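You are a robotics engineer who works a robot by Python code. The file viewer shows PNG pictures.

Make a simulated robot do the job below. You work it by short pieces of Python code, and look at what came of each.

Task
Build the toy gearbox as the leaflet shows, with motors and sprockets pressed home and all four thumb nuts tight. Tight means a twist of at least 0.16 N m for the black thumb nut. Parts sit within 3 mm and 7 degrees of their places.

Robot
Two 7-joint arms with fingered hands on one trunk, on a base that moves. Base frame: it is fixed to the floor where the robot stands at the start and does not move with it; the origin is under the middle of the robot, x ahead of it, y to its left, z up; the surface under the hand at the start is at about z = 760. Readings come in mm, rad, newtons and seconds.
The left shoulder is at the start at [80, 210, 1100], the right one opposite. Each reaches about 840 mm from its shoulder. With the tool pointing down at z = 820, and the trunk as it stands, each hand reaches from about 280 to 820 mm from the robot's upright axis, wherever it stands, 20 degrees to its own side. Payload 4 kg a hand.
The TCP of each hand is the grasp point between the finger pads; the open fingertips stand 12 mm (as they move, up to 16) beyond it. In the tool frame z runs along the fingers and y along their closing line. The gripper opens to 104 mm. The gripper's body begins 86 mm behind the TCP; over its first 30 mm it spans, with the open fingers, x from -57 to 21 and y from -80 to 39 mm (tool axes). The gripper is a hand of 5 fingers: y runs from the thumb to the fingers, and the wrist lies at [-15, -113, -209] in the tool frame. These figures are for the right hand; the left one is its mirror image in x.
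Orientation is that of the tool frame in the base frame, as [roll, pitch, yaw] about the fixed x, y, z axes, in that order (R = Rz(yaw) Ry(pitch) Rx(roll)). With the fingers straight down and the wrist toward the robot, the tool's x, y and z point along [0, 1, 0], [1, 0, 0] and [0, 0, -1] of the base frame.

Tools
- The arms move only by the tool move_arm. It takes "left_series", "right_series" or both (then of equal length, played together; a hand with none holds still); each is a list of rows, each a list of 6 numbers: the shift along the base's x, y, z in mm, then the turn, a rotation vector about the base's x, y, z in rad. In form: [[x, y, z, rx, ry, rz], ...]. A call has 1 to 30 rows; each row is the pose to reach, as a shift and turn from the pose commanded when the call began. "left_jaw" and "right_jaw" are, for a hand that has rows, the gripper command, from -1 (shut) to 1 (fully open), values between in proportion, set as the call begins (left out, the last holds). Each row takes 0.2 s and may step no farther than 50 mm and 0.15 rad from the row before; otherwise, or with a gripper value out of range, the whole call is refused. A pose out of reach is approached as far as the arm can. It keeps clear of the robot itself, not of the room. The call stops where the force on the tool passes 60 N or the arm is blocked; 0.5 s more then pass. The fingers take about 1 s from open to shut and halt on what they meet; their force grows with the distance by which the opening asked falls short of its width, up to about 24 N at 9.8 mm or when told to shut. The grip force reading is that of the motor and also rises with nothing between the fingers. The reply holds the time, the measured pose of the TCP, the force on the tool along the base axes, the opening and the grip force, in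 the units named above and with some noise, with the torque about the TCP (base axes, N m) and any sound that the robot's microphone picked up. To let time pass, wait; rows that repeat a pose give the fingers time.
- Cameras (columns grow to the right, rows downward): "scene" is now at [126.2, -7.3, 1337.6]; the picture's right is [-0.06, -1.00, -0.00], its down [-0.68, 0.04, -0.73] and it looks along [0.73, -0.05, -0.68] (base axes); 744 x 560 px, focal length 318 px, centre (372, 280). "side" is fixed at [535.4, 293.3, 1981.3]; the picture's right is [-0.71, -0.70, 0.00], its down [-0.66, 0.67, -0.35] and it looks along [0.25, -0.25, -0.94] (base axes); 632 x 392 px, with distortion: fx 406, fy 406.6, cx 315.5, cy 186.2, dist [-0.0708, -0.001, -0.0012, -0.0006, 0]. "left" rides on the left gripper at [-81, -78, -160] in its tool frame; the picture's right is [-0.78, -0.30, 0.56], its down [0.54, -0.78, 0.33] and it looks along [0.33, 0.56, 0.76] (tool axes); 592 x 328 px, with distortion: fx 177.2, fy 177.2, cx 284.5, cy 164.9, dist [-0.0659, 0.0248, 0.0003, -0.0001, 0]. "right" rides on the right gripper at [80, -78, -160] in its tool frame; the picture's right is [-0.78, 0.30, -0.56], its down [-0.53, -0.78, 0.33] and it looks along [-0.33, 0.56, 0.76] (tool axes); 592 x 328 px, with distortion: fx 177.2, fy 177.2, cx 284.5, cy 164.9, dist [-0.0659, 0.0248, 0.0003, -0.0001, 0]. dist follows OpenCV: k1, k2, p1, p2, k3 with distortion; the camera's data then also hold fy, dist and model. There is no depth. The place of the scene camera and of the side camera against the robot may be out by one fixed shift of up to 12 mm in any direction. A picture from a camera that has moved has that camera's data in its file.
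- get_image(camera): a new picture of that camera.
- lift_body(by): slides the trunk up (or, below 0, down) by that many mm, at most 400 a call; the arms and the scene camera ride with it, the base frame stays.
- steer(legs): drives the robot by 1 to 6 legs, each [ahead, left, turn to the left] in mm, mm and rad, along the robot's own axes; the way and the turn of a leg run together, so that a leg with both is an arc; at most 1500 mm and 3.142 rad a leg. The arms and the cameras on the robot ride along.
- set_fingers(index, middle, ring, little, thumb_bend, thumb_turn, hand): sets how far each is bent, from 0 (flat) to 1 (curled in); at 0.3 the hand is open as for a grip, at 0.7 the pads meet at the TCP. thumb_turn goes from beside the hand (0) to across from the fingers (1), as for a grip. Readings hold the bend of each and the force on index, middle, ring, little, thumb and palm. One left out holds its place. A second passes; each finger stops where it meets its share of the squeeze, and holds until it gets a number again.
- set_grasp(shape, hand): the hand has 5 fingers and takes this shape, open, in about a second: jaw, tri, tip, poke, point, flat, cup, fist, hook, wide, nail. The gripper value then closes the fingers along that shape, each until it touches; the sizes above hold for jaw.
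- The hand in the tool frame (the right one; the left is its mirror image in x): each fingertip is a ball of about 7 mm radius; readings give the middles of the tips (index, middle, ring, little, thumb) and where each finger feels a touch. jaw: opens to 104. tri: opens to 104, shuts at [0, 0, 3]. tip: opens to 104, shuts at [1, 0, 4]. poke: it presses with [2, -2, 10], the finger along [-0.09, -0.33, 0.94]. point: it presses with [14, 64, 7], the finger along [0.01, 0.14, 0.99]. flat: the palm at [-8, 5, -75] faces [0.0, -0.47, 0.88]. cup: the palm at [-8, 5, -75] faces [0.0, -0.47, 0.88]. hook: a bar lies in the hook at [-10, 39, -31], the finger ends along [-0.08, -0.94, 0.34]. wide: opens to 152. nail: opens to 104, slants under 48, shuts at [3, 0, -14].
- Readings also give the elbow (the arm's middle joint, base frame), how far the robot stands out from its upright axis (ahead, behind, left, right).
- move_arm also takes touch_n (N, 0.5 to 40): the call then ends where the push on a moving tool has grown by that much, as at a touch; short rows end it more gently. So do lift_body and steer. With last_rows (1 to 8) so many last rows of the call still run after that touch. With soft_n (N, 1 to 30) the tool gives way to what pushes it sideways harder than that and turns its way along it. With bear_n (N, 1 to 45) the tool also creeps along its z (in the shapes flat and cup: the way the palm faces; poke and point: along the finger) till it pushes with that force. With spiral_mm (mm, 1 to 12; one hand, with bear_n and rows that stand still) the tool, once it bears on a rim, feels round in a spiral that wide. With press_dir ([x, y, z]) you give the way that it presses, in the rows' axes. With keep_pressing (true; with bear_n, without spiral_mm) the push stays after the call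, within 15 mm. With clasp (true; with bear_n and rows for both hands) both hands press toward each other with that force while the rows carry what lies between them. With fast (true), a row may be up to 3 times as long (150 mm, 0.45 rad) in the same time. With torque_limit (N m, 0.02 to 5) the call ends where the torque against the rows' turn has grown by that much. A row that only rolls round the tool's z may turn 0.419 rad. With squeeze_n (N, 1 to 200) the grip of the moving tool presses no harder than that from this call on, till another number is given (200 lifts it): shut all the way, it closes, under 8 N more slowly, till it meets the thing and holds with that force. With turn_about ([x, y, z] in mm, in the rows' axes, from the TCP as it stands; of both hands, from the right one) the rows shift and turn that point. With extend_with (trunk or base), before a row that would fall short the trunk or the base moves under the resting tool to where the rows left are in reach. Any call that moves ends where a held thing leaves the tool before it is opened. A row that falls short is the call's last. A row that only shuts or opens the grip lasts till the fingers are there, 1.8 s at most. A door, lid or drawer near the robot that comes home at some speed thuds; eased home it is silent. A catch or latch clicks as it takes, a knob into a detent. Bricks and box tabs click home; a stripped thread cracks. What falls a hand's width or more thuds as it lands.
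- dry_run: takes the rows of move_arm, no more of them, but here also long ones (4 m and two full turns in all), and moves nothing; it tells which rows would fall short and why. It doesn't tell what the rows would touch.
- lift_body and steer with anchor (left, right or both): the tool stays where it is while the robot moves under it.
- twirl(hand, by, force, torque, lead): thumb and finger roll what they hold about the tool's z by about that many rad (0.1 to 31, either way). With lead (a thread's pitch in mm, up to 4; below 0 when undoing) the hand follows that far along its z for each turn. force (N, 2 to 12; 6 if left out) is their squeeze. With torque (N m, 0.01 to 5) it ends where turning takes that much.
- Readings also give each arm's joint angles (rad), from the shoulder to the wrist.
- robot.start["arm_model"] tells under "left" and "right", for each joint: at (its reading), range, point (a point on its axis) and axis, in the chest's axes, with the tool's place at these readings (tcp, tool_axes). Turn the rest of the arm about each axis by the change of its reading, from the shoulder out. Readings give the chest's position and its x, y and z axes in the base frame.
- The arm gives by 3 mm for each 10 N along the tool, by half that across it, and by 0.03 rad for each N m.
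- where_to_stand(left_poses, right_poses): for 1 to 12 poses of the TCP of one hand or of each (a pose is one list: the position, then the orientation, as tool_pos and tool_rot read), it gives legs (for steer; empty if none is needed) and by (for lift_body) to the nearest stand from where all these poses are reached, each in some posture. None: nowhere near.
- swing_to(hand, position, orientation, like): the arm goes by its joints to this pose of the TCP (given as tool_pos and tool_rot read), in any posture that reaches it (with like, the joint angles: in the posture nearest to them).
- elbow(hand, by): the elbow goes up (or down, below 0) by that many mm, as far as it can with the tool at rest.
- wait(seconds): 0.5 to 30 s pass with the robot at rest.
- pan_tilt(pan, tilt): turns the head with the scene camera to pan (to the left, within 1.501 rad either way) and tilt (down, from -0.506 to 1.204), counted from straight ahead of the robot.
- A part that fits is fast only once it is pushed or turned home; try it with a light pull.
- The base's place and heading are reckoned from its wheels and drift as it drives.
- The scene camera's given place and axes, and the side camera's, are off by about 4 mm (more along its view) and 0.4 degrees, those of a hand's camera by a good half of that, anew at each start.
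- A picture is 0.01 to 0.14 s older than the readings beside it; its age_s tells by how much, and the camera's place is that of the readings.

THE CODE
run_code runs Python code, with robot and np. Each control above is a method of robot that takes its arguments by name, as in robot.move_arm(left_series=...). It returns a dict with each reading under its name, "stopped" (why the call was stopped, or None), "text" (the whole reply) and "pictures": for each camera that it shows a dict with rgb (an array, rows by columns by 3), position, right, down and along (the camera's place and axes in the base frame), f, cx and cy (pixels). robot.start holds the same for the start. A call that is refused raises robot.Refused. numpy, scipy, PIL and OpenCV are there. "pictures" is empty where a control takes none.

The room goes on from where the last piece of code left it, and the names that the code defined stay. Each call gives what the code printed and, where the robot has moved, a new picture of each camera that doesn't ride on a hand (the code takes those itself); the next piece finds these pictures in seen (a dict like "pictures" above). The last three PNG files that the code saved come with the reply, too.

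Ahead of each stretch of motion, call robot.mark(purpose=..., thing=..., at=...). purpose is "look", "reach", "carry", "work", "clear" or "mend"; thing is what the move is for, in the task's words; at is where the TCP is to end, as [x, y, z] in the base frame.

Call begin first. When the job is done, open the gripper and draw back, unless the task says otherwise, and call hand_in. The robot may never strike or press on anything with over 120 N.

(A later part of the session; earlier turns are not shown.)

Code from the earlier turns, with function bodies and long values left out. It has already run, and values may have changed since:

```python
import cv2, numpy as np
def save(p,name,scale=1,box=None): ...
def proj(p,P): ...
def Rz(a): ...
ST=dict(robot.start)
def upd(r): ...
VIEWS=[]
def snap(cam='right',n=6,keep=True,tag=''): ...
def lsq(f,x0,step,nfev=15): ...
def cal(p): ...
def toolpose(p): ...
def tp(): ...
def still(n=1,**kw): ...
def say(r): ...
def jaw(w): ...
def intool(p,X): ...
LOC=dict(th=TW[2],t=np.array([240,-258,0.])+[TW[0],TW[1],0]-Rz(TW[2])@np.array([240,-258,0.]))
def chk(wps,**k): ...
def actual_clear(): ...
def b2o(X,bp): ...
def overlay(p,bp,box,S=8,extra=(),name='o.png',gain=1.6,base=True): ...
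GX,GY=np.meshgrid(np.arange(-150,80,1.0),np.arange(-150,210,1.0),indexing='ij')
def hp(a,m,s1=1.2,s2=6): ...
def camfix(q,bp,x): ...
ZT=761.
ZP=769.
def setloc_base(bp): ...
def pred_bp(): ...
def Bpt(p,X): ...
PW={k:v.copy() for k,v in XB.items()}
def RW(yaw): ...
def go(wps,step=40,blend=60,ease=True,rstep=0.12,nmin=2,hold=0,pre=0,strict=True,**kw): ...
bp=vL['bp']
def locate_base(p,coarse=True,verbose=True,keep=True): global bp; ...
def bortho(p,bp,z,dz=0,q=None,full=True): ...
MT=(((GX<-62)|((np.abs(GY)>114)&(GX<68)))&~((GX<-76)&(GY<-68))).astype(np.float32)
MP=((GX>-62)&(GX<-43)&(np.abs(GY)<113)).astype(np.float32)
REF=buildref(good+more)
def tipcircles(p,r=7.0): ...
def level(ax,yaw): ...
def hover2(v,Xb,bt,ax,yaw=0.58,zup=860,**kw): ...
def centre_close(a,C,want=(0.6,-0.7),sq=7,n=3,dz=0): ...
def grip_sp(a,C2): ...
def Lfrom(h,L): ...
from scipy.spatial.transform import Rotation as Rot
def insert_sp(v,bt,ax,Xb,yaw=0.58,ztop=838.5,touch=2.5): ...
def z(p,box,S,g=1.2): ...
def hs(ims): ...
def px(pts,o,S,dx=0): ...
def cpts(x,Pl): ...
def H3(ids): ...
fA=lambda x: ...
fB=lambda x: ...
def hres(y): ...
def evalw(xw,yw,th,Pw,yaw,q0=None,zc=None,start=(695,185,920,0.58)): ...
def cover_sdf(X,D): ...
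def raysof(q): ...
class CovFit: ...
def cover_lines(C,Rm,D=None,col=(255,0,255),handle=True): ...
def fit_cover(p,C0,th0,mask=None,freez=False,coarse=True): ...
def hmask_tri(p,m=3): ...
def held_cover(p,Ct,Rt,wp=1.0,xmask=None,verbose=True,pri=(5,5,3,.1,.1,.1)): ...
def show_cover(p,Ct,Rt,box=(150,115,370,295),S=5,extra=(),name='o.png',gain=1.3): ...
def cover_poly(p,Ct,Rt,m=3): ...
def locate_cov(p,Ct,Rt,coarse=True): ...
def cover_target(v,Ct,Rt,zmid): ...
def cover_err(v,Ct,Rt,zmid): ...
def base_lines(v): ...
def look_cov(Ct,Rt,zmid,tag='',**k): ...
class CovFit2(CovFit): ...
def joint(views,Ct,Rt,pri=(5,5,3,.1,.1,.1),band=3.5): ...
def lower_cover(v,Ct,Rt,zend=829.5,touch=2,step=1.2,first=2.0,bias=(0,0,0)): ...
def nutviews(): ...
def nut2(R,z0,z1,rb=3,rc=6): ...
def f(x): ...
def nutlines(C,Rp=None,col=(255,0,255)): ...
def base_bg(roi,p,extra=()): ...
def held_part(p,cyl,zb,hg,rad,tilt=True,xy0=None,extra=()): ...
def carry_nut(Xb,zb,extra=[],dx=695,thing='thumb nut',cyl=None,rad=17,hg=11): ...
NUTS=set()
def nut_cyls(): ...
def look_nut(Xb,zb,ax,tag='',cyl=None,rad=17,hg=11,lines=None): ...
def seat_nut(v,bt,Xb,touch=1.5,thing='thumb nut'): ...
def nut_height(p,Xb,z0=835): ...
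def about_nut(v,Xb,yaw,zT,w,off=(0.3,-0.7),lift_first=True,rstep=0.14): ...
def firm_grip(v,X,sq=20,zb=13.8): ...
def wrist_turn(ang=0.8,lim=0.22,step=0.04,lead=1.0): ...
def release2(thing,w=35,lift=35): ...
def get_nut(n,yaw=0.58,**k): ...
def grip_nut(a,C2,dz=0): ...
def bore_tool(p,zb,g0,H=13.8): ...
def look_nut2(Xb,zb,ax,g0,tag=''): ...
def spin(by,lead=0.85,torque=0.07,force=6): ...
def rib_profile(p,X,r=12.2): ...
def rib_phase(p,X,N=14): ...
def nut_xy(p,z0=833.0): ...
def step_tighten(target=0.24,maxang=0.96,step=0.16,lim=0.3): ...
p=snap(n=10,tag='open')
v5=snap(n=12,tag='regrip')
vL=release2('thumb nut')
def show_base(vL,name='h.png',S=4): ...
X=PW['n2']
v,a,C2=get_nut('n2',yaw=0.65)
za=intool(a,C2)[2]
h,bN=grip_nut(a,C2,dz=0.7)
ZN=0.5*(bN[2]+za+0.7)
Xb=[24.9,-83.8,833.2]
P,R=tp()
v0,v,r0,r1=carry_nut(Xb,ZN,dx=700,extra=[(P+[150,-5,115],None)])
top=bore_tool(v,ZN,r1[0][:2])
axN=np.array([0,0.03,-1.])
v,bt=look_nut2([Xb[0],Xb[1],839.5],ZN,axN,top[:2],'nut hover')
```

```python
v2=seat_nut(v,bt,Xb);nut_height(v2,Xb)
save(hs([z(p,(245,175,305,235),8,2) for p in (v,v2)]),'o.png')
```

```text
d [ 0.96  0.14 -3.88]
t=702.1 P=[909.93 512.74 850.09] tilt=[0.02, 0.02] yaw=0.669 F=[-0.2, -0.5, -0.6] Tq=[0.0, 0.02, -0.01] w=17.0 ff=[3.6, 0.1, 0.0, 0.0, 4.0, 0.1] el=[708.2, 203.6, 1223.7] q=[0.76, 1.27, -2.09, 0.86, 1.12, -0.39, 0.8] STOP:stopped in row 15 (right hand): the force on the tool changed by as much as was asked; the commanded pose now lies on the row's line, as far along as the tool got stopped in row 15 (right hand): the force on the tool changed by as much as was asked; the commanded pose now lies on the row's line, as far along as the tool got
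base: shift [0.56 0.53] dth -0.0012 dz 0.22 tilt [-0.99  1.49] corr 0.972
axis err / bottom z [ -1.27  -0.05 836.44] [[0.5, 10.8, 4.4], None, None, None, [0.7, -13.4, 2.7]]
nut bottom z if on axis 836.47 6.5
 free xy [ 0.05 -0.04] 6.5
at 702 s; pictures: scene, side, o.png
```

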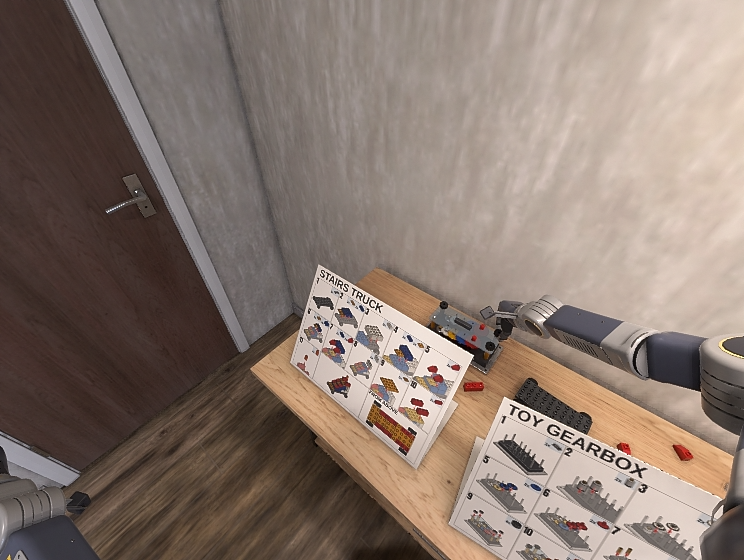

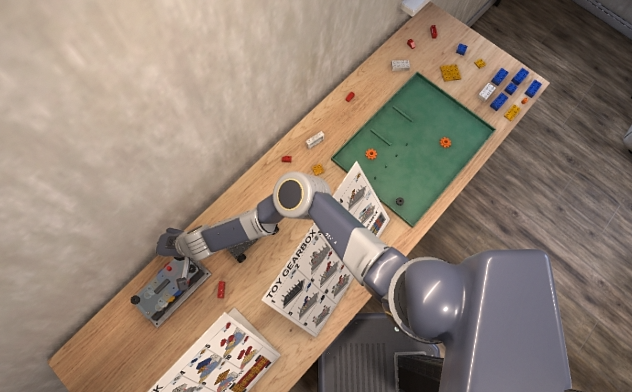

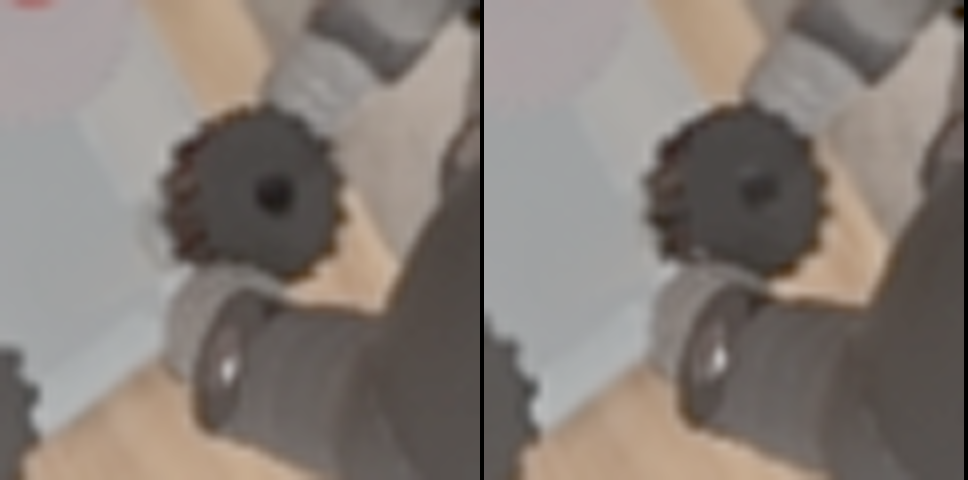

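```python
v3,X,r=spin(22,torque=0.07)
P,R=tp()
for yw in (1.4,1.2,0.0,-0.2): print(yw,chk([(P+[0,0,0.1],RW(yw))]))
```

```text
t=751.7 P=[909.51 513.21 847.83] tilt=[0.02, 0.021] yaw=0.670 F=[0.0, 0.6, -0.3] Tq=[0.02, -0.03, 0.04] w=25.1 ff=[0.0, 0.1, 0.0, 0.0, 0.1, 0.0] el=[708.0, 203.6, 1223.1] q=[0.76, 1.27, -2.09, 0.85, 1.11, -0.39, 0.81] STOP:the twist at the wrist rose to the torque asked for fingers rolled: 19.844 | strokes: 25 | stopped: the twist at the wrist rose to the torque asked for
the twist at the wrist rose to the torque asked for [1.0, 21.5, 5.3] [1.3, -23.0, 3.1] None None
base: shift [0.03 0.67] dth 0.0011 dz 0.39 tilt [-0.24  0.82] corr 0.971
nut bottom z if on axis 832.59 7.8
 free xy [ 0.09 -0.18] 7.8
nut in tool [ 2.04 -0.76 14.84]
1.4 minclear 81 fore row 5/9; end q [ 0.57  1.13 -1.46  0.19  2.06 -0.9  -1.36] elbow [ 681.69  248.71 1172.81]
1.2 minclear 82 fore row 6/8; end q [ 0.71  1.12 -1.59  0.46  1.95 -0.7  -0.98] elbow [ 686.91  212.94 1172.23]
0.0 minclear 66 wr row 6/7; end q [ 0.59  1.23 -2.01  0.76  0.87 -0.81  1.49] elbow [ 697.02  250.97 1211.87]
-0.2 minclear 64 wr row 6/9; end q [ 0.51  1.22 -1.96  0.67  0.89 -0.94  1.62] elbow [ 689.64  272.2  1206.4 ]
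at 752 s; pictures: scene, side, o.png
```

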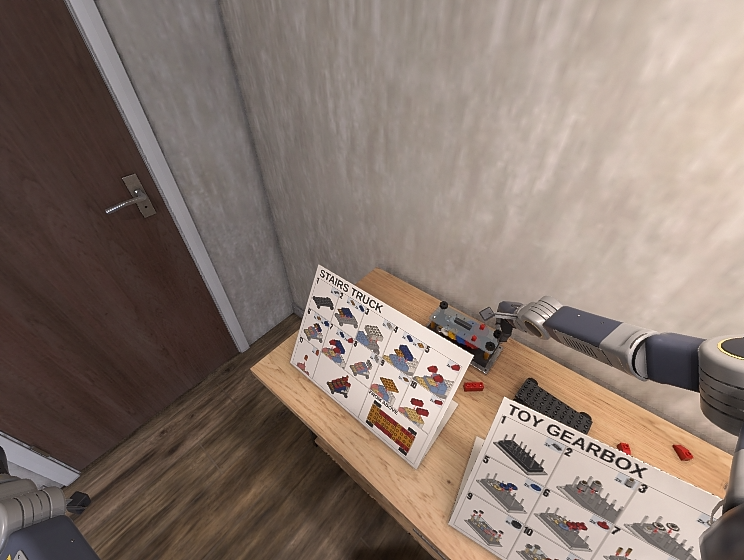

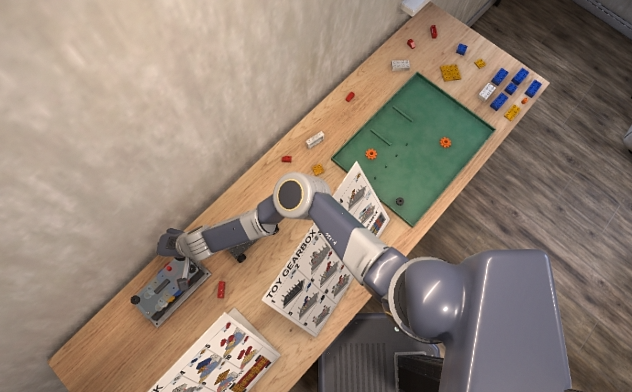

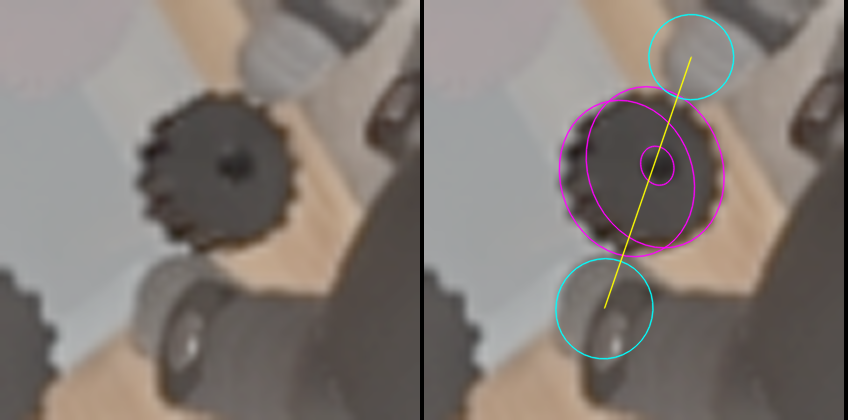

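```python
def tighten(v3,y0=1.1,first=0.92,rest=0.48,target=0.23):
    robot.mark(purpose='work',thing='thumb nut',at=list(Bpt(v3,[Xb[0],Xb[1],847])))
    about_nut(v3,Xb,y0,846.8,31,lift_first=False)
    v5=snap(n=12,tag='regrip');locate_base(v5,False);X=nut_xy(v5,832.7);ph0=rib_phase(v5,X)[0];print('nut in tool',intool(v5,X),ph0,actual_clear())
    firm_grip(v5,X,zb=13.8)
    r=wrist_turn(first,0.27,lead=0.7)
    p=snap(n=8,keep=False);ph=rib_phase(p,nut_xy(p,832.7))[0];per=2*np.pi/14;print('nut turned',[round((ph-ph0)%per-k*per,2) for k in (1,2,3)])
    if not r['stopped'] and rest>0 and r['right_wrist_torque'][2]<0.26: r=step_tighten(target,rest)
    return r
r=tighten(v3)
```

```text
minclear 84 fore row 4/5; end q [ 0.74  1.13 -1.67  0.55  1.89 -0.61 -0.77] elbow [ 689.44  205.06 1176.39]
t=753.8 P=[909.04 515.44 846.85] tilt=[0.001, 0.004] yaw=1.187 F=[-0.6, -0.7, 0.4] Tq=[0.04, 0.01, 0.02] w=30.6 ff=[0.0, 0.0, 0.1, 0.0, 0.0, 0.1] el=[690.6, 199.9, 1172.3] q=[0.76, 1.13, -1.66, 0.58, 1.85, -0.6, -0.75]  
base: shift [-0.6  -0.07] dth 0.0004 dz -0.73 tilt [-2.49  0.95] corr 0.967
nut in tool [ 0.7  -2.28 14.72] 0.09957820847384591 {'up': 96, 'fore': 84, 'wr': 162, 'hand': 180, 'cam': 106}
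t=755.5 P=[907.29 513.38 846.35] tilt=[0.002, 0.002] yaw=1.187 F=[-1.4, 0.3, 0.9] Tq=[-0.01, 0.02, 0.03] w=19.6 ff=[17.6, 0.0, 0.0, 0.0, 17.0, 0.0] el=[687.1, 198.9, 1174.9] q=[0.77, 1.12, -1.66, 0.6, 1.84, -0.6, -0.74]  
[0.0, 16.4, 4.3] [0.4, -16.8, 3.1] [[-1.6, 12.3, 3.4], None, None, None, [-1.1, -12.0, 2.8]] [-0.46, 0.81, 0.26]
minclear 70 wr row 8/9; end q [ 0.63  1.27 -2.12  0.81  0.93 -0.66  1.38] elbow [ 702.89  241.72 1225.95]
t=763.0 P=[909.52 517.02 846.13] tilt=[-0.001, 0.006] yaw=0.315 F=[2.8, 2.9, -1.7] Tq=[0.02, -0.01, 0.0] w=6.5 ff=[0.0, 0.0, 0.1, 0.0, 0.0, 0.0] el=[705.1, 234.8, 1219.9] q=[0.66, 1.26, -2.07, 0.82, 0.91, -0.64, 1.32] STOP:stopped in row 23 (right hand): the held thing left the tool; the commanded pose is now the measured one stopped in row 23 (right hand): the held thing left the tool; the commanded pose is now the measured one
Traceback (most recent call last):
  File "code178", line 11, in <module>
    r=tighten(v3)
  File "code178", line 7, in tighten
    r=wrist_turn(first,0.27,lead=0.7)
  File "code162", line 10, in wrist_turn
    print('turned',np.round(Rot.from_matrix(R1@R.T).as_rotvec(),3).tolist(),ST['right_fingertips'][0],ST['right_fingertips'][4],r['right_touch']);return r
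                                                                                                                                ~^^^^^^^^^^^^^^^
KeyError: 'right_touch'
at 763 s; pictures: scene, side
```

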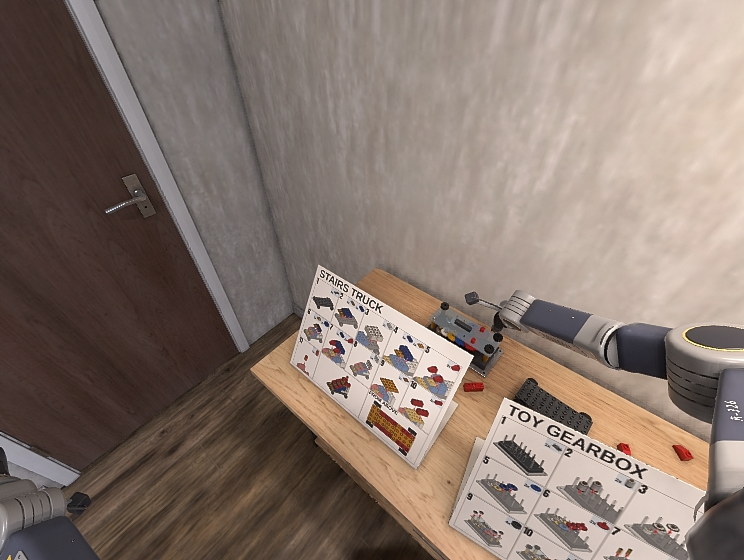

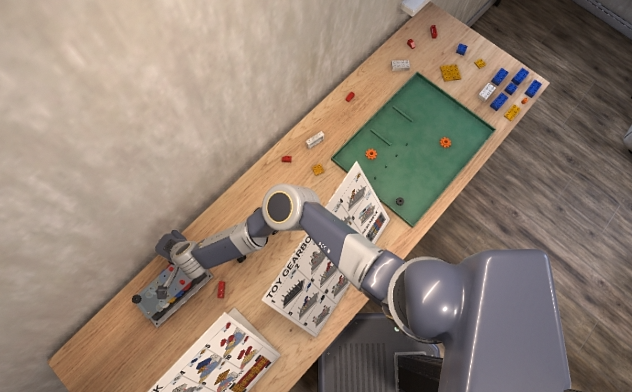

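```python
print(ST['right_fingertips'],ST['right_bend'],ST['right_grip_force'])
p=snap(n=12,tag='slipped');locate_base(p,False);X=nut_xy(p,832.7);print('nut in tool',intool(p,X),X-Bpt(p,Xb),rib_phase(p,X))
save(hs([z(p,(235,165,315,245),7,2),overlay(p,bp,(235,165,315,245),7,nutlines(X)+tipcircles(p),name=None,base=False,gain=2)]),'o.png')
```

```text
[[1.6, 1.8, 0.9], [-9.2, -2.0, -57.9], [-26.3, -4.0, -65.5], [-37.0, -5.3, -70.9], [11.5, 5.3, -3.8]] [0.72, 1.0, 1.0, 1.0, 0.73, 0.97] 20.4
base: shift [-0.35 -2.34] dth -0.0082 dz -1.8 tilt [ 5.92 -2.3 ] corr 0.827
nut in tool [ -6.42 -11.57  15.56] [-5.77 -4.34 -0.5 ] (np.float64(0.0), np.float64(0.0))
at 763 s; pictures: o.png
```

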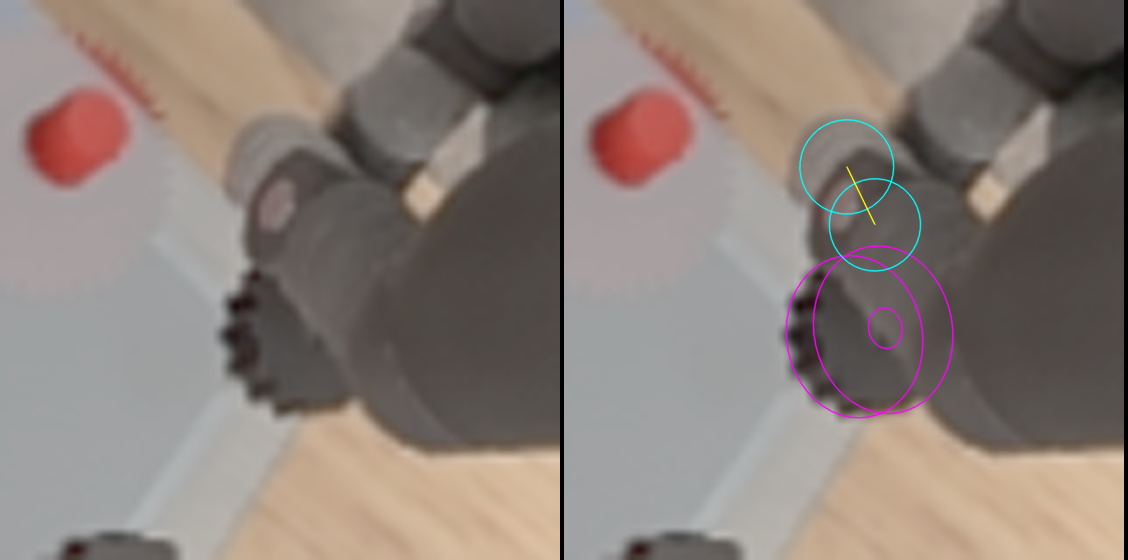

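```python
r=say(robot.wait(seconds=0.5));print(r['right_fingertips'],r.get('right_touch'),r.get('right_mean force'))
p=snap(n=12,tag='slipped');print(p['poses'].std(0)[:3]);locate_base(p,True);Xn=Bpt(p,[Xb[0],Xb[1],832.7]);print('stud in tool',intool(p,Xn))
save(overlay(p,bp,(150,90,370,300),5,nutlines(Xn)+tipcircles(p)+nutlines(Bpt(p,[-24.9,-83.8,832.7]))+cover_lines(Bpt(p,[0,0,831.7]),Rz(p['bp'][2]),col=(0,255,0)),name=None,base=False,gain=1.6),'o.png')
```

```text
t=763.6 P=[908.5  519.38 846.56] tilt=[-0.002, 0.01] yaw=0.316 F=[1.0, 4.2, 0.6] Tq=[0.01, -0.02, -0.03] w=1.1 ff=[0.0, 0.0, 0.0, 0.0, 7.1, 0.1] el=[701.9, 233.7, 1220.0] q=[0.65, 1.26, -2.07, 0.82, 0.91, -0.64, 1.32]  
[[1.7, 11.3, 4.1], [-8.9, -3.8, -48.0], [-25.2, -7.0, -55.3], [-36.1, -9.1, -62.6], [8.0, 2.0, 0.3]] [None, None, None, None, [3.0, -0.7, 3.1]] [1.98, 2.74, -0.89]
[0. 0. 0.]
base: shift [-0.18  1.98] dth -0.0003 dz -1.43 tilt [ 6.68 -3.38] corr 0.829
stud in tool [-4.78 -4.13 15.67]
at 764 s; pictures: scene, side, o.png
```

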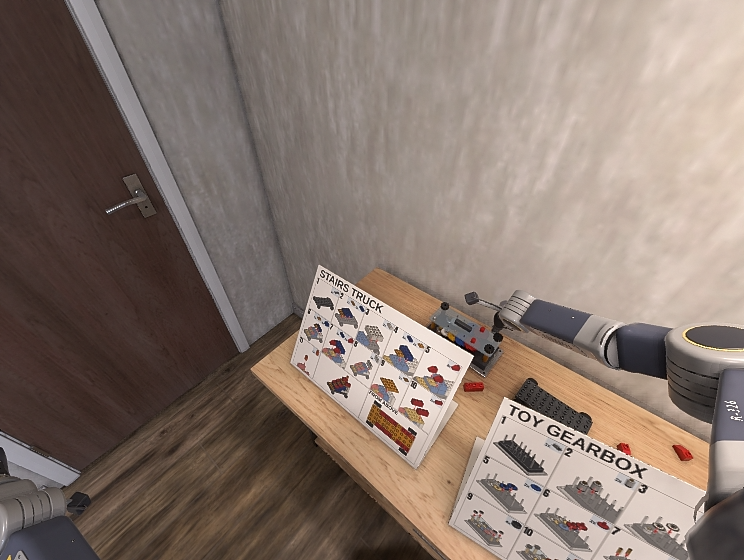

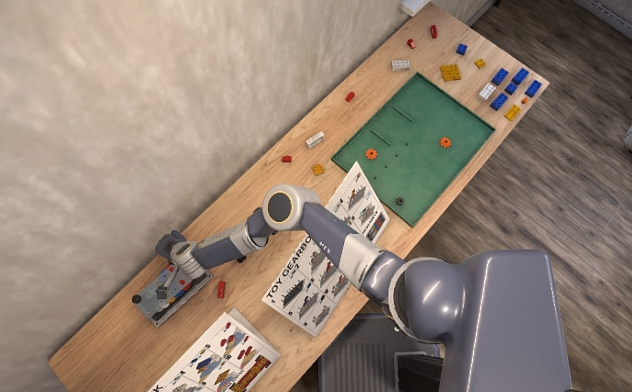

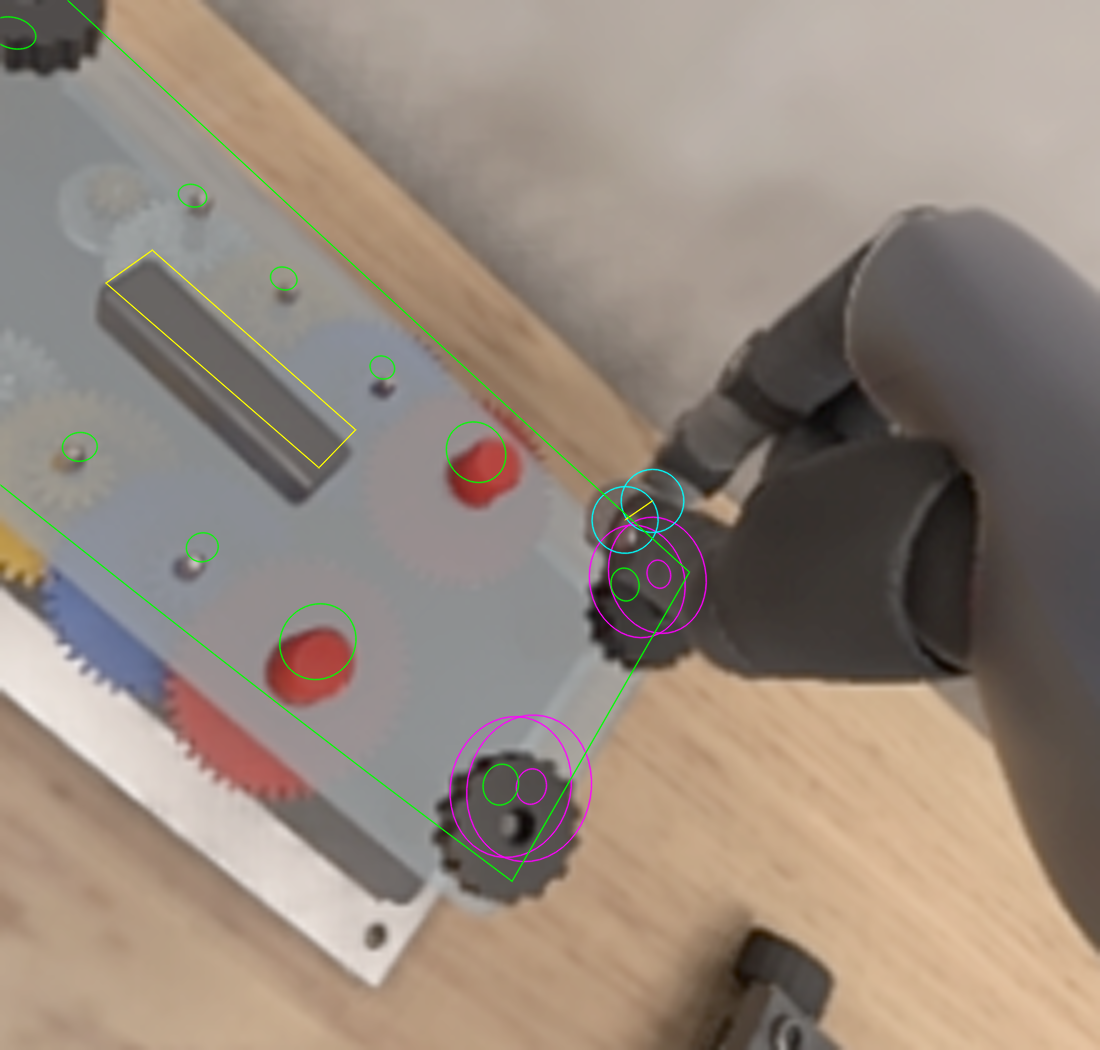

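```python
P,R=tp();robot.mark(purpose='mend',thing='thumb nut',at=list(P+[0,0,22]))
say(robot.move_arm(right_series=[[0,0,z_,0,0,0] for z_ in (2,6,11,16,20)],squeeze_n=2))
say(robot.move_arm(right_series=[[0,0,1,0,0,0],[0,0,2,0,0,0],[0,0,2,0,0,0]],right_jaw=jaw(32),squeeze_n=10));print(ST['right_fingertips'])
pM=snap(n=14,tag='after slip');locate_base(pM,True,keep=False)
save(overlay(pM,pM['bp'],(130,70,370,310),5,nutlines(Bpt(pM,[24.9,-83.8,832.7]))+nutlines(Bpt(pM,[-24.9,-83.8,832.7]))+cover_lines(Bpt(pM,[0,0,831.7]),Rz(pM['bp'][2]),col=(0,255,0)),name=None,base=True,gain=1.6),'o.png')
```

```text
t=765.8 P=[906.57 516.5  864.74] tilt=[-0.003, 0.003] yaw=0.316 F=[-0.2, 0.1, -0.4] Tq=[0.02, -0.01, -0.01] w=0.0 ff=[0.1, 0.0, 0.0, 0.1, 0.1, 0.1] el=[706.1, 227.0, 1234.2] q=[0.69, 1.3, -2.06, 0.89, 0.91, -0.68, 1.31]  
t=766.8 P=[906.9  518.21 868.82] tilt=[-0.002, 0.005] yaw=0.314 F=[-0.5, 0.1, -1.1] Tq=[-0.03, 0.03, -0.03] w=33.3 ff=[0.0, 0.1, 0.0, 0.1, 0.1, 0.0] el=[708.5, 227.5, 1232.4] q=[0.68, 1.3, -2.05, 0.89, 0.92, -0.69, 1.31]  
[[-0.4, 24.1, 4.0], [-7.6, -3.8, -47.0], [-24.3, -7.3, -56.3], [-36.3, -7.5, -62.7], [-0.2, -23.5, 3.1]]
base: shift [-0.61 -0.03] dth 0.0 dz 0.28 tilt [ 7.64 -4.69] corr 0.844
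at 767 s; pictures: scene, side, o.png
```

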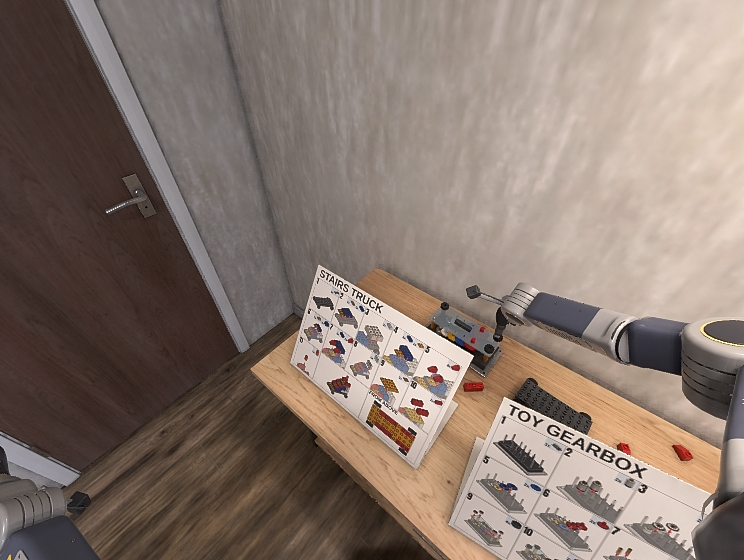

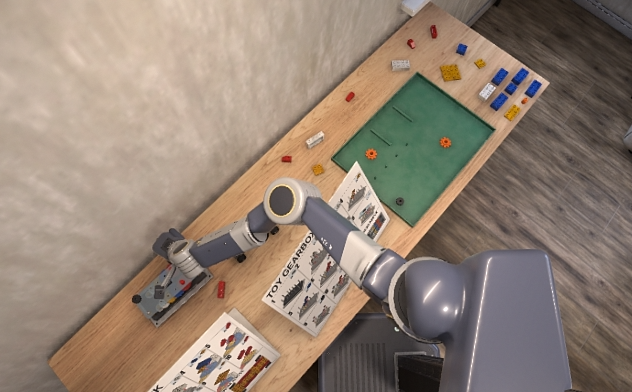

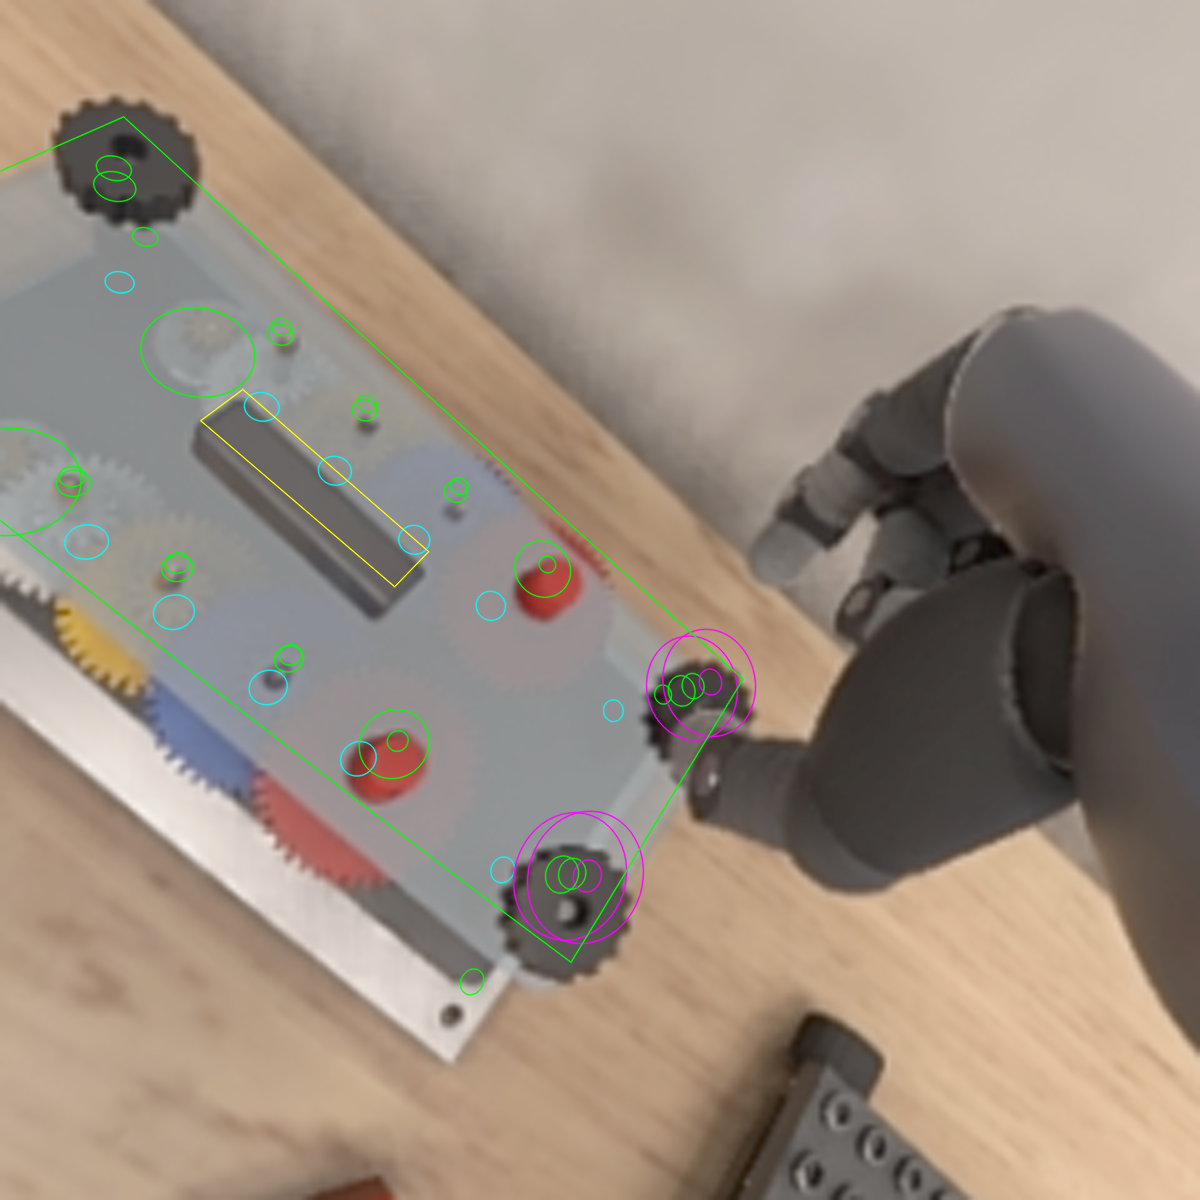

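```python
DB=np.zeros(3)   # gearbox pose in the table frame (old base frame)
def comp(tb,d): return np.r_[tb[:2]+(Rz(tb[2])@[d[0],d[1],0])[:2],tb[2]+d[2]]
def align2(p,tb,d0,s1=1.3,wp=0.5,pri=(30,30,1.5,.002,.002,.05),free=True):
    q=cal(p);ker=np.ones((9,9));b=comp(tb,d0);pri=np.array(pri)
    M=cv2.erode(bortho(p,tb,ZT,q=q)[1],ker)*REF['m']*MT
    # also mask the table where the moved gearbox hides it
    Pw=b2o(np.c_[GX.ravel(),GY.ravel(),np.full(GX.size,ZT)],tb);o=np.array(q['position']);hid=np.zeros(GX.size,bool)
    for z_,hx,hy in [(761,59,111),(770,59,111)]+[(zz,44,100) for zz in (791,805,820,833,848)]:
        X=o+(Pw-o)*((z_-o[2])/(ZT-o[2]));L=(X-[b[0],b[1],0])@Rz(b[2]);hid|=(np.abs(L[:,0])<hx)&(np.abs(L[:,1])<hy)
    M=M*(~hid.reshape(GX.shape))
    Mb=cv2.erode(bortho(p,b,ZP,q=q)[1],ker)*REF['mb']*MP
    Pw=b2o(np.c_[GX.ravel(),GY.ravel(),np.full(GX.size,ZP)],b);hid=np.zeros(GX.size,bool)
    for z_,hx,hy in [(832,40,98),(842,39,98)]:
        X=o+(Pw-o)*((z_-o[2])/(ZP-o[2]));L=(X-[b[0],b[1],0])@Rz(b[2]);hid|=(np.abs(L[:,0])<hx)&(np.abs(L[:,1])<hy)
    Mb=Mb*(~hid.reshape(GX.shape))
    A=hp(REF['a'],M,s1)[M>0];B=hp(REF['b'],Mb,s1)[Mb>0];rho=lambda r,c:r/np.sqrt(1+(r/c)**2)**0.5
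    def parts(x):
        qq=camfix(q,tb,x[:6]);a=hp(bortho(p,tb,ZT,q=qq,full=False)[0],M,s1)[M>0];bb=hp(bortho(p,comp(tb,d0+x[6:]),ZP,q=qq,full=False)[0],Mb,s1)[Mb>0];return a,bb
    def f(x):
        a,bb=parts(x);ga=(a@A)/(a@a);gb=(bb@B)/(bb@bb+1e-9)
        return np.r_[rho(a*ga-A,.006)/0.02,rho((bb*gb-B)*wp,.006)/0.02,x[:6]/pri,x[6:]/np.array([20,20,.2] if free else [.05,.05,.0005])]
    x,e=lsq(f,np.zeros(9),[.3,.3,.3,.001,.001,.002,.3,.3,.003],15);a,bb=parts(x)
    return x,float(a@A/np.sqrt((a@a)*(A@A))),float(bb@B/np.sqrt((bb@bb)*(B@B)+1e-12)),int(Mb.sum())
def loc2(p,tb,d0,verbose=True,free=True):
    for k in range(2):
        x,c1,c2,n=align2(p,tb,d0,free=free);tb=np.r_[tb[:2]+x[:2],tb[2]+x[5]];d0=d0+x[6:]
        if np.abs(x[[0,1,6,7]]).max()<0.8: break
    if verbose: print(p['tag'],'| gearbox on table',np.round(d0,3).tolist(),'dz',round(x[2],2),'tilt',x[3:5]*1000,'corr',round(c1,3),round(c2,3),n)
    return tb,d0,x,c1,c2
BV=[p for p in VIEWS if p.get('cam')=='right' and 'bp' in p]
i0=[i for i,p in enumerate(BV) if p['tag']=='cover on'][0]
for p in BV[i0:]:
    if p['tag'] in('cover on','left','regrip','twirl','open','turned','twirl2'): loc2(p,p['bp'],np.zeros(3))
tbM,dM,xM,_,_=loc2(pM,pM['bp'],np.array([-2.5,-1.5,-0.05]))
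```

```text
cover on | gearbox on table [0.104, 0.061, 0.0] dz 1.15 tilt [ 1.92 -1.6 ] corr 0.984 0.985 4050
twirl2 | gearbox on table [-0.378, -0.904, -0.01] dz -0.37 tilt [5.78 0.15] corr 0.853 0.699 3395
regrip | gearbox on table [0.311, -0.171, 0.003] dz 0.74 tilt [ 0.64 -1.35] corr 0.967 0.982 2277
left | gearbox on table [-0.024, -0.47, -0.0] dz 1.4 tilt [-0.94 -0.26] corr 0.951 0.981 3603
twirl | gearbox on table [-0.137, 0.147, -0.003] dz -1.42 tilt [ 0.63 -0.9 ] corr 0.96 0.896 4050
regrip | gearbox on table [0.355, 0.371, -0.006] dz -1.5 tilt [-2.05  1.49] corr 0.96 0.586 4050
turned | gearbox on table [-0.034, 0.293, -0.0] dz 0.36 tilt [ 0.98 -1.44] corr 0.932 0.971 4050
open | gearbox on table [-0.046, 0.238, -0.0] dz -0.52 tilt [ 0.03 -1.41] corr 0.933 0.97 4050
regrip | gearbox on table [0.352, 0.203, -0.006] dz -1.06 tilt [-3.15 -0.21] corr 0.958 0.557 4050
left | gearbox on table [0.16, 0.375, -0.003] dz 1.06 tilt [ 1.35 -1.49] corr 0.979 0.949 4050
twirl | gearbox on table [0.253, 0.553, -0.002] dz 0.38 tilt [0.14 0.01] corr 0.972 0.888 4050
regrip | gearbox on table [0.288, 0.541, -0.001] dz -0.72 tilt [-1.84  0.69] corr 0.969 0.676 4050
after slip | gearbox on table [-4.371, -2.233, -0.052] dz 1.79 tilt [ 3.37 -1.34] corr 0.942 0.954 4050
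at 767 s; pictures: none, as the robot has not moved
```

```python
DB=dM.copy()
def locate_base(p,coarse=True,verbose=True,keep=True,free=True):
    global bp,DB
    b=pred_bp()
    if coarse:
        a,m=bortho(p,b,ZT);Ar=hp(REF['a'],REF['m']*MT,1.5);A=np.clip(hp(a,m,1.5),-.04,.04);W=30
        cc=cv2.matchTemplate(np.pad(A,W).astype(np.float32),Ar.astype(np.float32),cv2.TM_CCORR);i,j=np.unravel_index(cc.argmax(),cc.shape);b[:2]+=(Rz(b[2])@[i-W,j-W,0])[:2]
    tb,d,x,c1,c2=loc2(p,b,DB.copy(),verbose,free)
    assert c1>0.7,'table not found'
    if c2<0.8: 
        if verbose: print('  (plate weak: keep the last gearbox pose)')
        d=DB.copy()
    p['tb']=tb;p['db']=d;p['bp']=comp(tb,d);p['bx']=np.r_[0,0,x[2],x[3],x[4],0]
    if keep: bp=p['bp'];setloc_base(tb);DB=d
    return c1
locate_base(pM,False)
X=nut_xy(pM,832.7);print('nut vs stud model',X-Bpt(pM,[Xb[0],Xb[1],832.7]))
Rh=RW(0.62);T=np.r_[Bpt(pM,Xb)[:2],846.8]-Rh@np.array([0.3,-0.7,0]);P,R=tp()
robot.mark(purpose='work',thing='thumb nut',at=list(T))
wps=[(T+[0,0,15],Rh),(T,Rh)];print(chk(wps,step=10,blend=5))
say(go(wps,step=10,blend=5))
v5=snap(n=12,tag='regrip');locate_base(v5,False);X=nut_xy(v5,832.7);print('nut in tool',intool(v5,X),rib_phase(v5,X),X-Bpt(v5,[Xb[0],Xb[1],832.7]));nut_height(v5,Xb,833)
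save(hs([z(v5,(245,175,305,235),7,2),overlay(v5,bp,(245,175,305,235),7,nutlines(X)+tipcircles(v5),name=None,base=False,gain=2)]),'o.png')
```

```text
after slip | gearbox on table [-4.374, -2.242, -0.052] dz 1.8 tilt [ 3.34 -1.35] corr 0.942 0.954 4050
nut vs stud model [-0.06 -0.29  0.  ]
minclear 82 wr row 0/7; end q [ 0.76  1.27 -2.1   0.86  1.2  -0.4   0.7 ] elbow [ 707.36  204.39 1224.73]
t=768.5 P=[899.16 509.38 843.6 ] tilt=[0.0, 0.001] yaw=0.705 F=[0.5, 0.0, 0.1] Tq=[0.01, 0.02, -0.02] w=33.5 ff=[0.0, 0.0, 0.0, 0.0, 0.0, 0.0] el=[708.5, 203.5, 1226.9] q=[0.77, 1.27, -2.1, 0.87, 1.18, -0.4, 0.71]  
regrip | gearbox on table [-4.45, -2.184, -0.053] dz -1.47 tilt [ 0.7  -0.77] corr 0.942 0.892 4050
nut in tool [ 0.7  -0.73 12.4 ] (np.float64(0.0884940558199794), np.float64(0.12937724863989522)) [ 0.26 -0.52  0.  ]
nut bottom z if on axis 833.0 9.9
 free xy [ 0.07 -0.5 ] 9.0
at 769 s; pictures: scene, side, o.png
```

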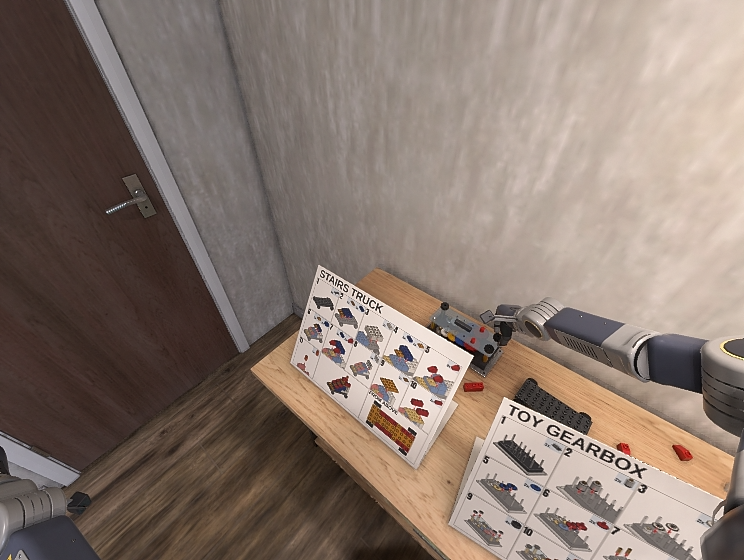

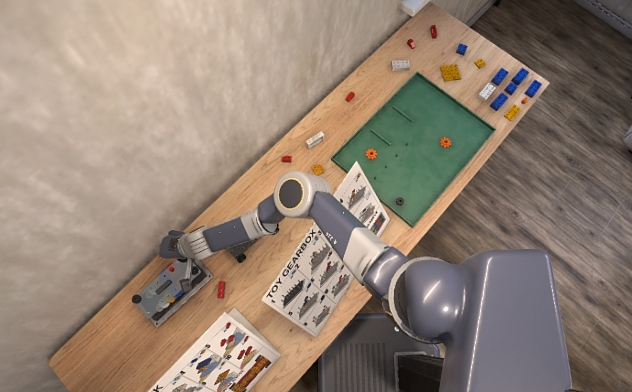

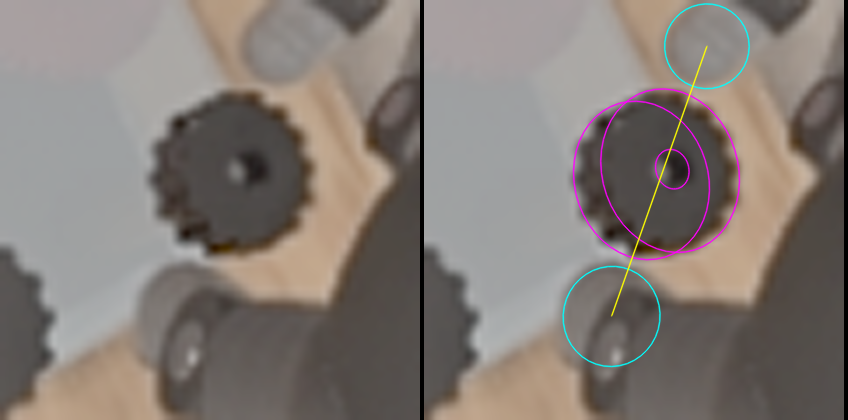

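```python
NOFF=np.array([0.9,-0.7])
def firm_grip(v,X,sq=20,zb=13.7):
    t=intool(v,X);P,R=toolpose(v);d=R@np.array([t[0]-NOFF[0],t[1]-NOFF[1],t[2]-zb]);row=list(map(float,np.r_[d,0,0,0]))
    if np.linalg.norm(d[:2])>0.9: upd(robot.move_arm(right_series=[row]));row=[0,0,0,0,0,0]
    r=say(robot.move_arm(right_series=[row]*5,right_jaw=-1,squeeze_n=sq));print(ST['right_fingertips'][0],ST['right_fingertips'][4],r.get('right_touch'),r.get('right_mean force'));return r
def step_tighten(target=0.215,maxang=0.8,step=0.16,lim=0.3,ymin=-0.3):
    P0,R0=tp();p=snap(n=6,keep=False);locate_base(p,False,False);X=nut_xy(p,832.7);ph0=rib_phase(p,X)[0]-p['db'][2];tot=0;ims=[z(p,(250,178,300,228),4,2)];log=[];why='range'
    for k in range(int(round(maxang/step))):
        n=int(round(step/0.04));P,R=toolpose(p);t=intool(p,X)
        if np.arctan2(R[1,1],R[0,1])+LOC['th']-step<ymin: break
        c=R@np.r_[np.clip(0.7*(t[:2]-NOFF),-1,1),0];ta=R@np.r_[NOFF,0]
        r=robot.move_arm(right_series=[[float(c[0]),float(c[1]),0,0,0,-0.04*(i+1)] for i in range(n)],torque_limit=lim,turn_about=list(map(float,ta)));upd(r)
        p=snap(n=6,keep=False);locate_base(p,False,False);X=nut_xy(p,832.7);ph=rib_phase(p,X)[0]-p['db'][2];dp=(ph-ph0+step*0.5+np.pi/14)%(2*np.pi/14)-np.pi/14-step*0.5;tot+=dp;ph0=ph
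        w=Rot.from_matrix(tp()[1]@R0.T).as_rotvec()[2];ims.append(z(p,(250,178,300,228),4,2));tq=r['right_wrist_torque'][2];log.append((tot,tq));ft=r['right_fingertips']
        print(f"t={r['time']} wrist {w:.2f} nut {tot:.2f} Tq {r['right_wrist_torque']} F {r['right_force']} ff {r['right_finger forces'][0]},{r['right_finger forces'][4]} tips {ft[0]} {ft[4]} nut@{intool(p,X)} box {np.round(p['db'],3).tolist()}",r['stopped'] or '')
        if r['stopped']: why='stopped';break
        if len(log)>=2 and (log[-1][1]+log[-2][1])/2>=target or tq>=0.26: why='tight';break
        if ft[4][0]-intool(p,X)[0]>3.6 or np.hypot(*r['right_force'][:2])>6: why='creep';break
    print(why);save(hs(ims),'o.png');return why,log
firm_grip(v5,X)
why,log=step_tighten()
```

```text
t=770.7 P=[901.18 507.28 845.65] tilt=[0.001, -0.002] yaw=0.701 F=[2.1, -2.8, -0.4] Tq=[0.04, -0.06, -0.09] w=21.0 ff=[16.2, 0.0, 0.1, 0.0, 17.4, 0.0] el=[707.5, 199.0, 1225.8] q=[0.77, 1.27, -2.1, 0.87, 1.17, -0.4, 0.73]  
[5.0, 14.7, 3.6] [0.9, -17.7, 1.6] [[3.3, 12.0, 3.5], None, None, None, [0.8, -13.7, 2.3]] [0.75, -0.64, -0.07]
t=771.9 wrist -0.16 nut 0.01 Tq [0.05, -0.02, 0.01] F [2.2, -2.1, -0.8] ff 16.8,16.8 tips [5.0, 14.7, 3.6] [0.3, -17.3, 2.4] nut@[ 1.38 -0.84 13.39] box [-4.484, -2.203, -0.053] 
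t=772.9 wrist -0.31 nut -0.03 Tq [0.05, -0.04, 0.16] F [2.8, -1.8, -2.7] ff 19.1,17.3 tips [3.9, 14.5, 3.6] [-1.5, -17.0, 2.0] nut@[ 1.49 -0.56 13.5 ] box [-4.598, -2.107, -0.051] 
t=774.2 wrist -0.47 nut -0.07 Tq [-0.01, -0.04, 0.01] F [6.0, 3.9, 2.9] ff 10.3,0.0 tips [1.8, 4.0, -1.2] [12.9, 5.0, -6.3] nut@[-5.26 -8.88 19.7 ] box [-8.334, -4.717, -0.091] 
creep
at 775 s; pictures: scene, side, o.png
```

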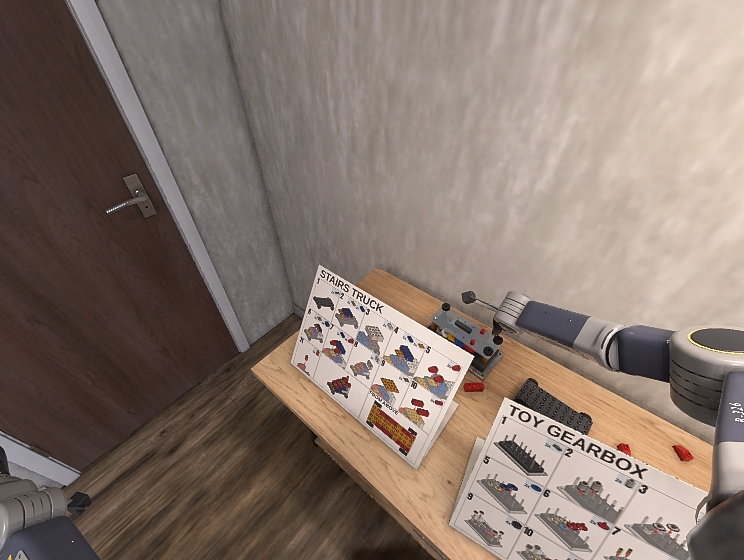

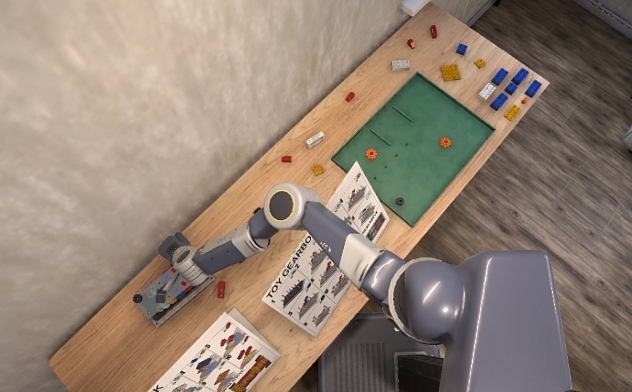

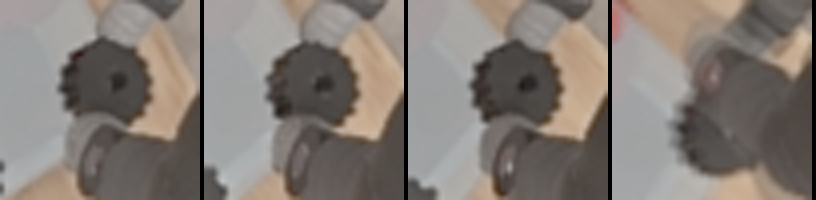

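```python
P,R=tp();robot.mark(purpose='mend',thing='thumb nut',at=list(P+[0,0,20]))
say(robot.move_arm(right_series=[[0,0,z_,0,0,0] for z_ in (3,8,13,17)],squeeze_n=2))
say(robot.move_arm(right_series=[[0,0,1,0,0,0],[0,0,2,0,0,0],[0,0,2,0,0,0]],right_jaw=jaw(32),squeeze_n=10));print(ST['right_fingertips'])
pM=snap(n=14,tag='after slip2');locate_base(pM,False);locate_base(pM,False)
save(overlay(pM,pM['bp'],(130,70,370,310),5,nutlines(Bpt(pM,[24.9,-83.8,832.7]))+nutlines(Bpt(pM,[-24.9,-83.8,832.7]))+nutlines(Bpt(pM,[24.9,83.8,832.7]))+cover_lines(Bpt(pM,[0,0,831.7]),Rz(pM['bp'][2]),col=(0,255,0)),name=None,base=False,gain=1.6),'o.png')
```

```text
t=775.5 P=[897.97 514.81 852.38] tilt=[0.002, 0.006] yaw=0.228 F=[0.9, 1.8, 0.5] Tq=[-0.01, 0.0, 0.01] w=5.3 ff=[0.1, 0.0, 0.1, 0.1, 0.1, 0.0] el=[702.9, 230.1, 1220.9] q=[0.67, 1.26, -2.04, 0.89, 0.82, -0.75, 1.45] STOP:stopped in row 1 (right hand): the held thing left the tool; the commanded pose is now the measured one stopped in row 1 (right hand): the held thing left the tool; the commanded pose is now the measured one
t=777.3 P=[899.42 512.99 852.99] tilt=[0.005, 0.005] yaw=0.229 F=[-1.2, 0.0, 0.5] Tq=[0.02, 0.0, -0.03] w=32.4 ff=[0.0, 0.0, 0.0, 0.1, 1.0, 0.1] el=[702.8, 230.3, 1222.4] q=[0.67, 1.26, -2.04, 0.9, 0.82, -0.75, 1.44]  
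[[1.0, 23.0, 4.2], [-8.6, -3.9, -48.1], [-24.5, -7.4, -56.6], [-35.4, -8.2, -62.7], [0.4, -25.4, 3.1]]
after slip2 | gearbox on table [-8.887, -3.884, -0.095] dz 0.06 tilt [ 2.63 -1.28] corr 0.88 0.945 4050
after slip2 | gearbox on table [-8.896, -3.878, -0.095] dz 0.08 tilt [ 2.61 -1.15] corr 0.88 0.945 4050
at 777 s; pictures: scene, side, o.png
```

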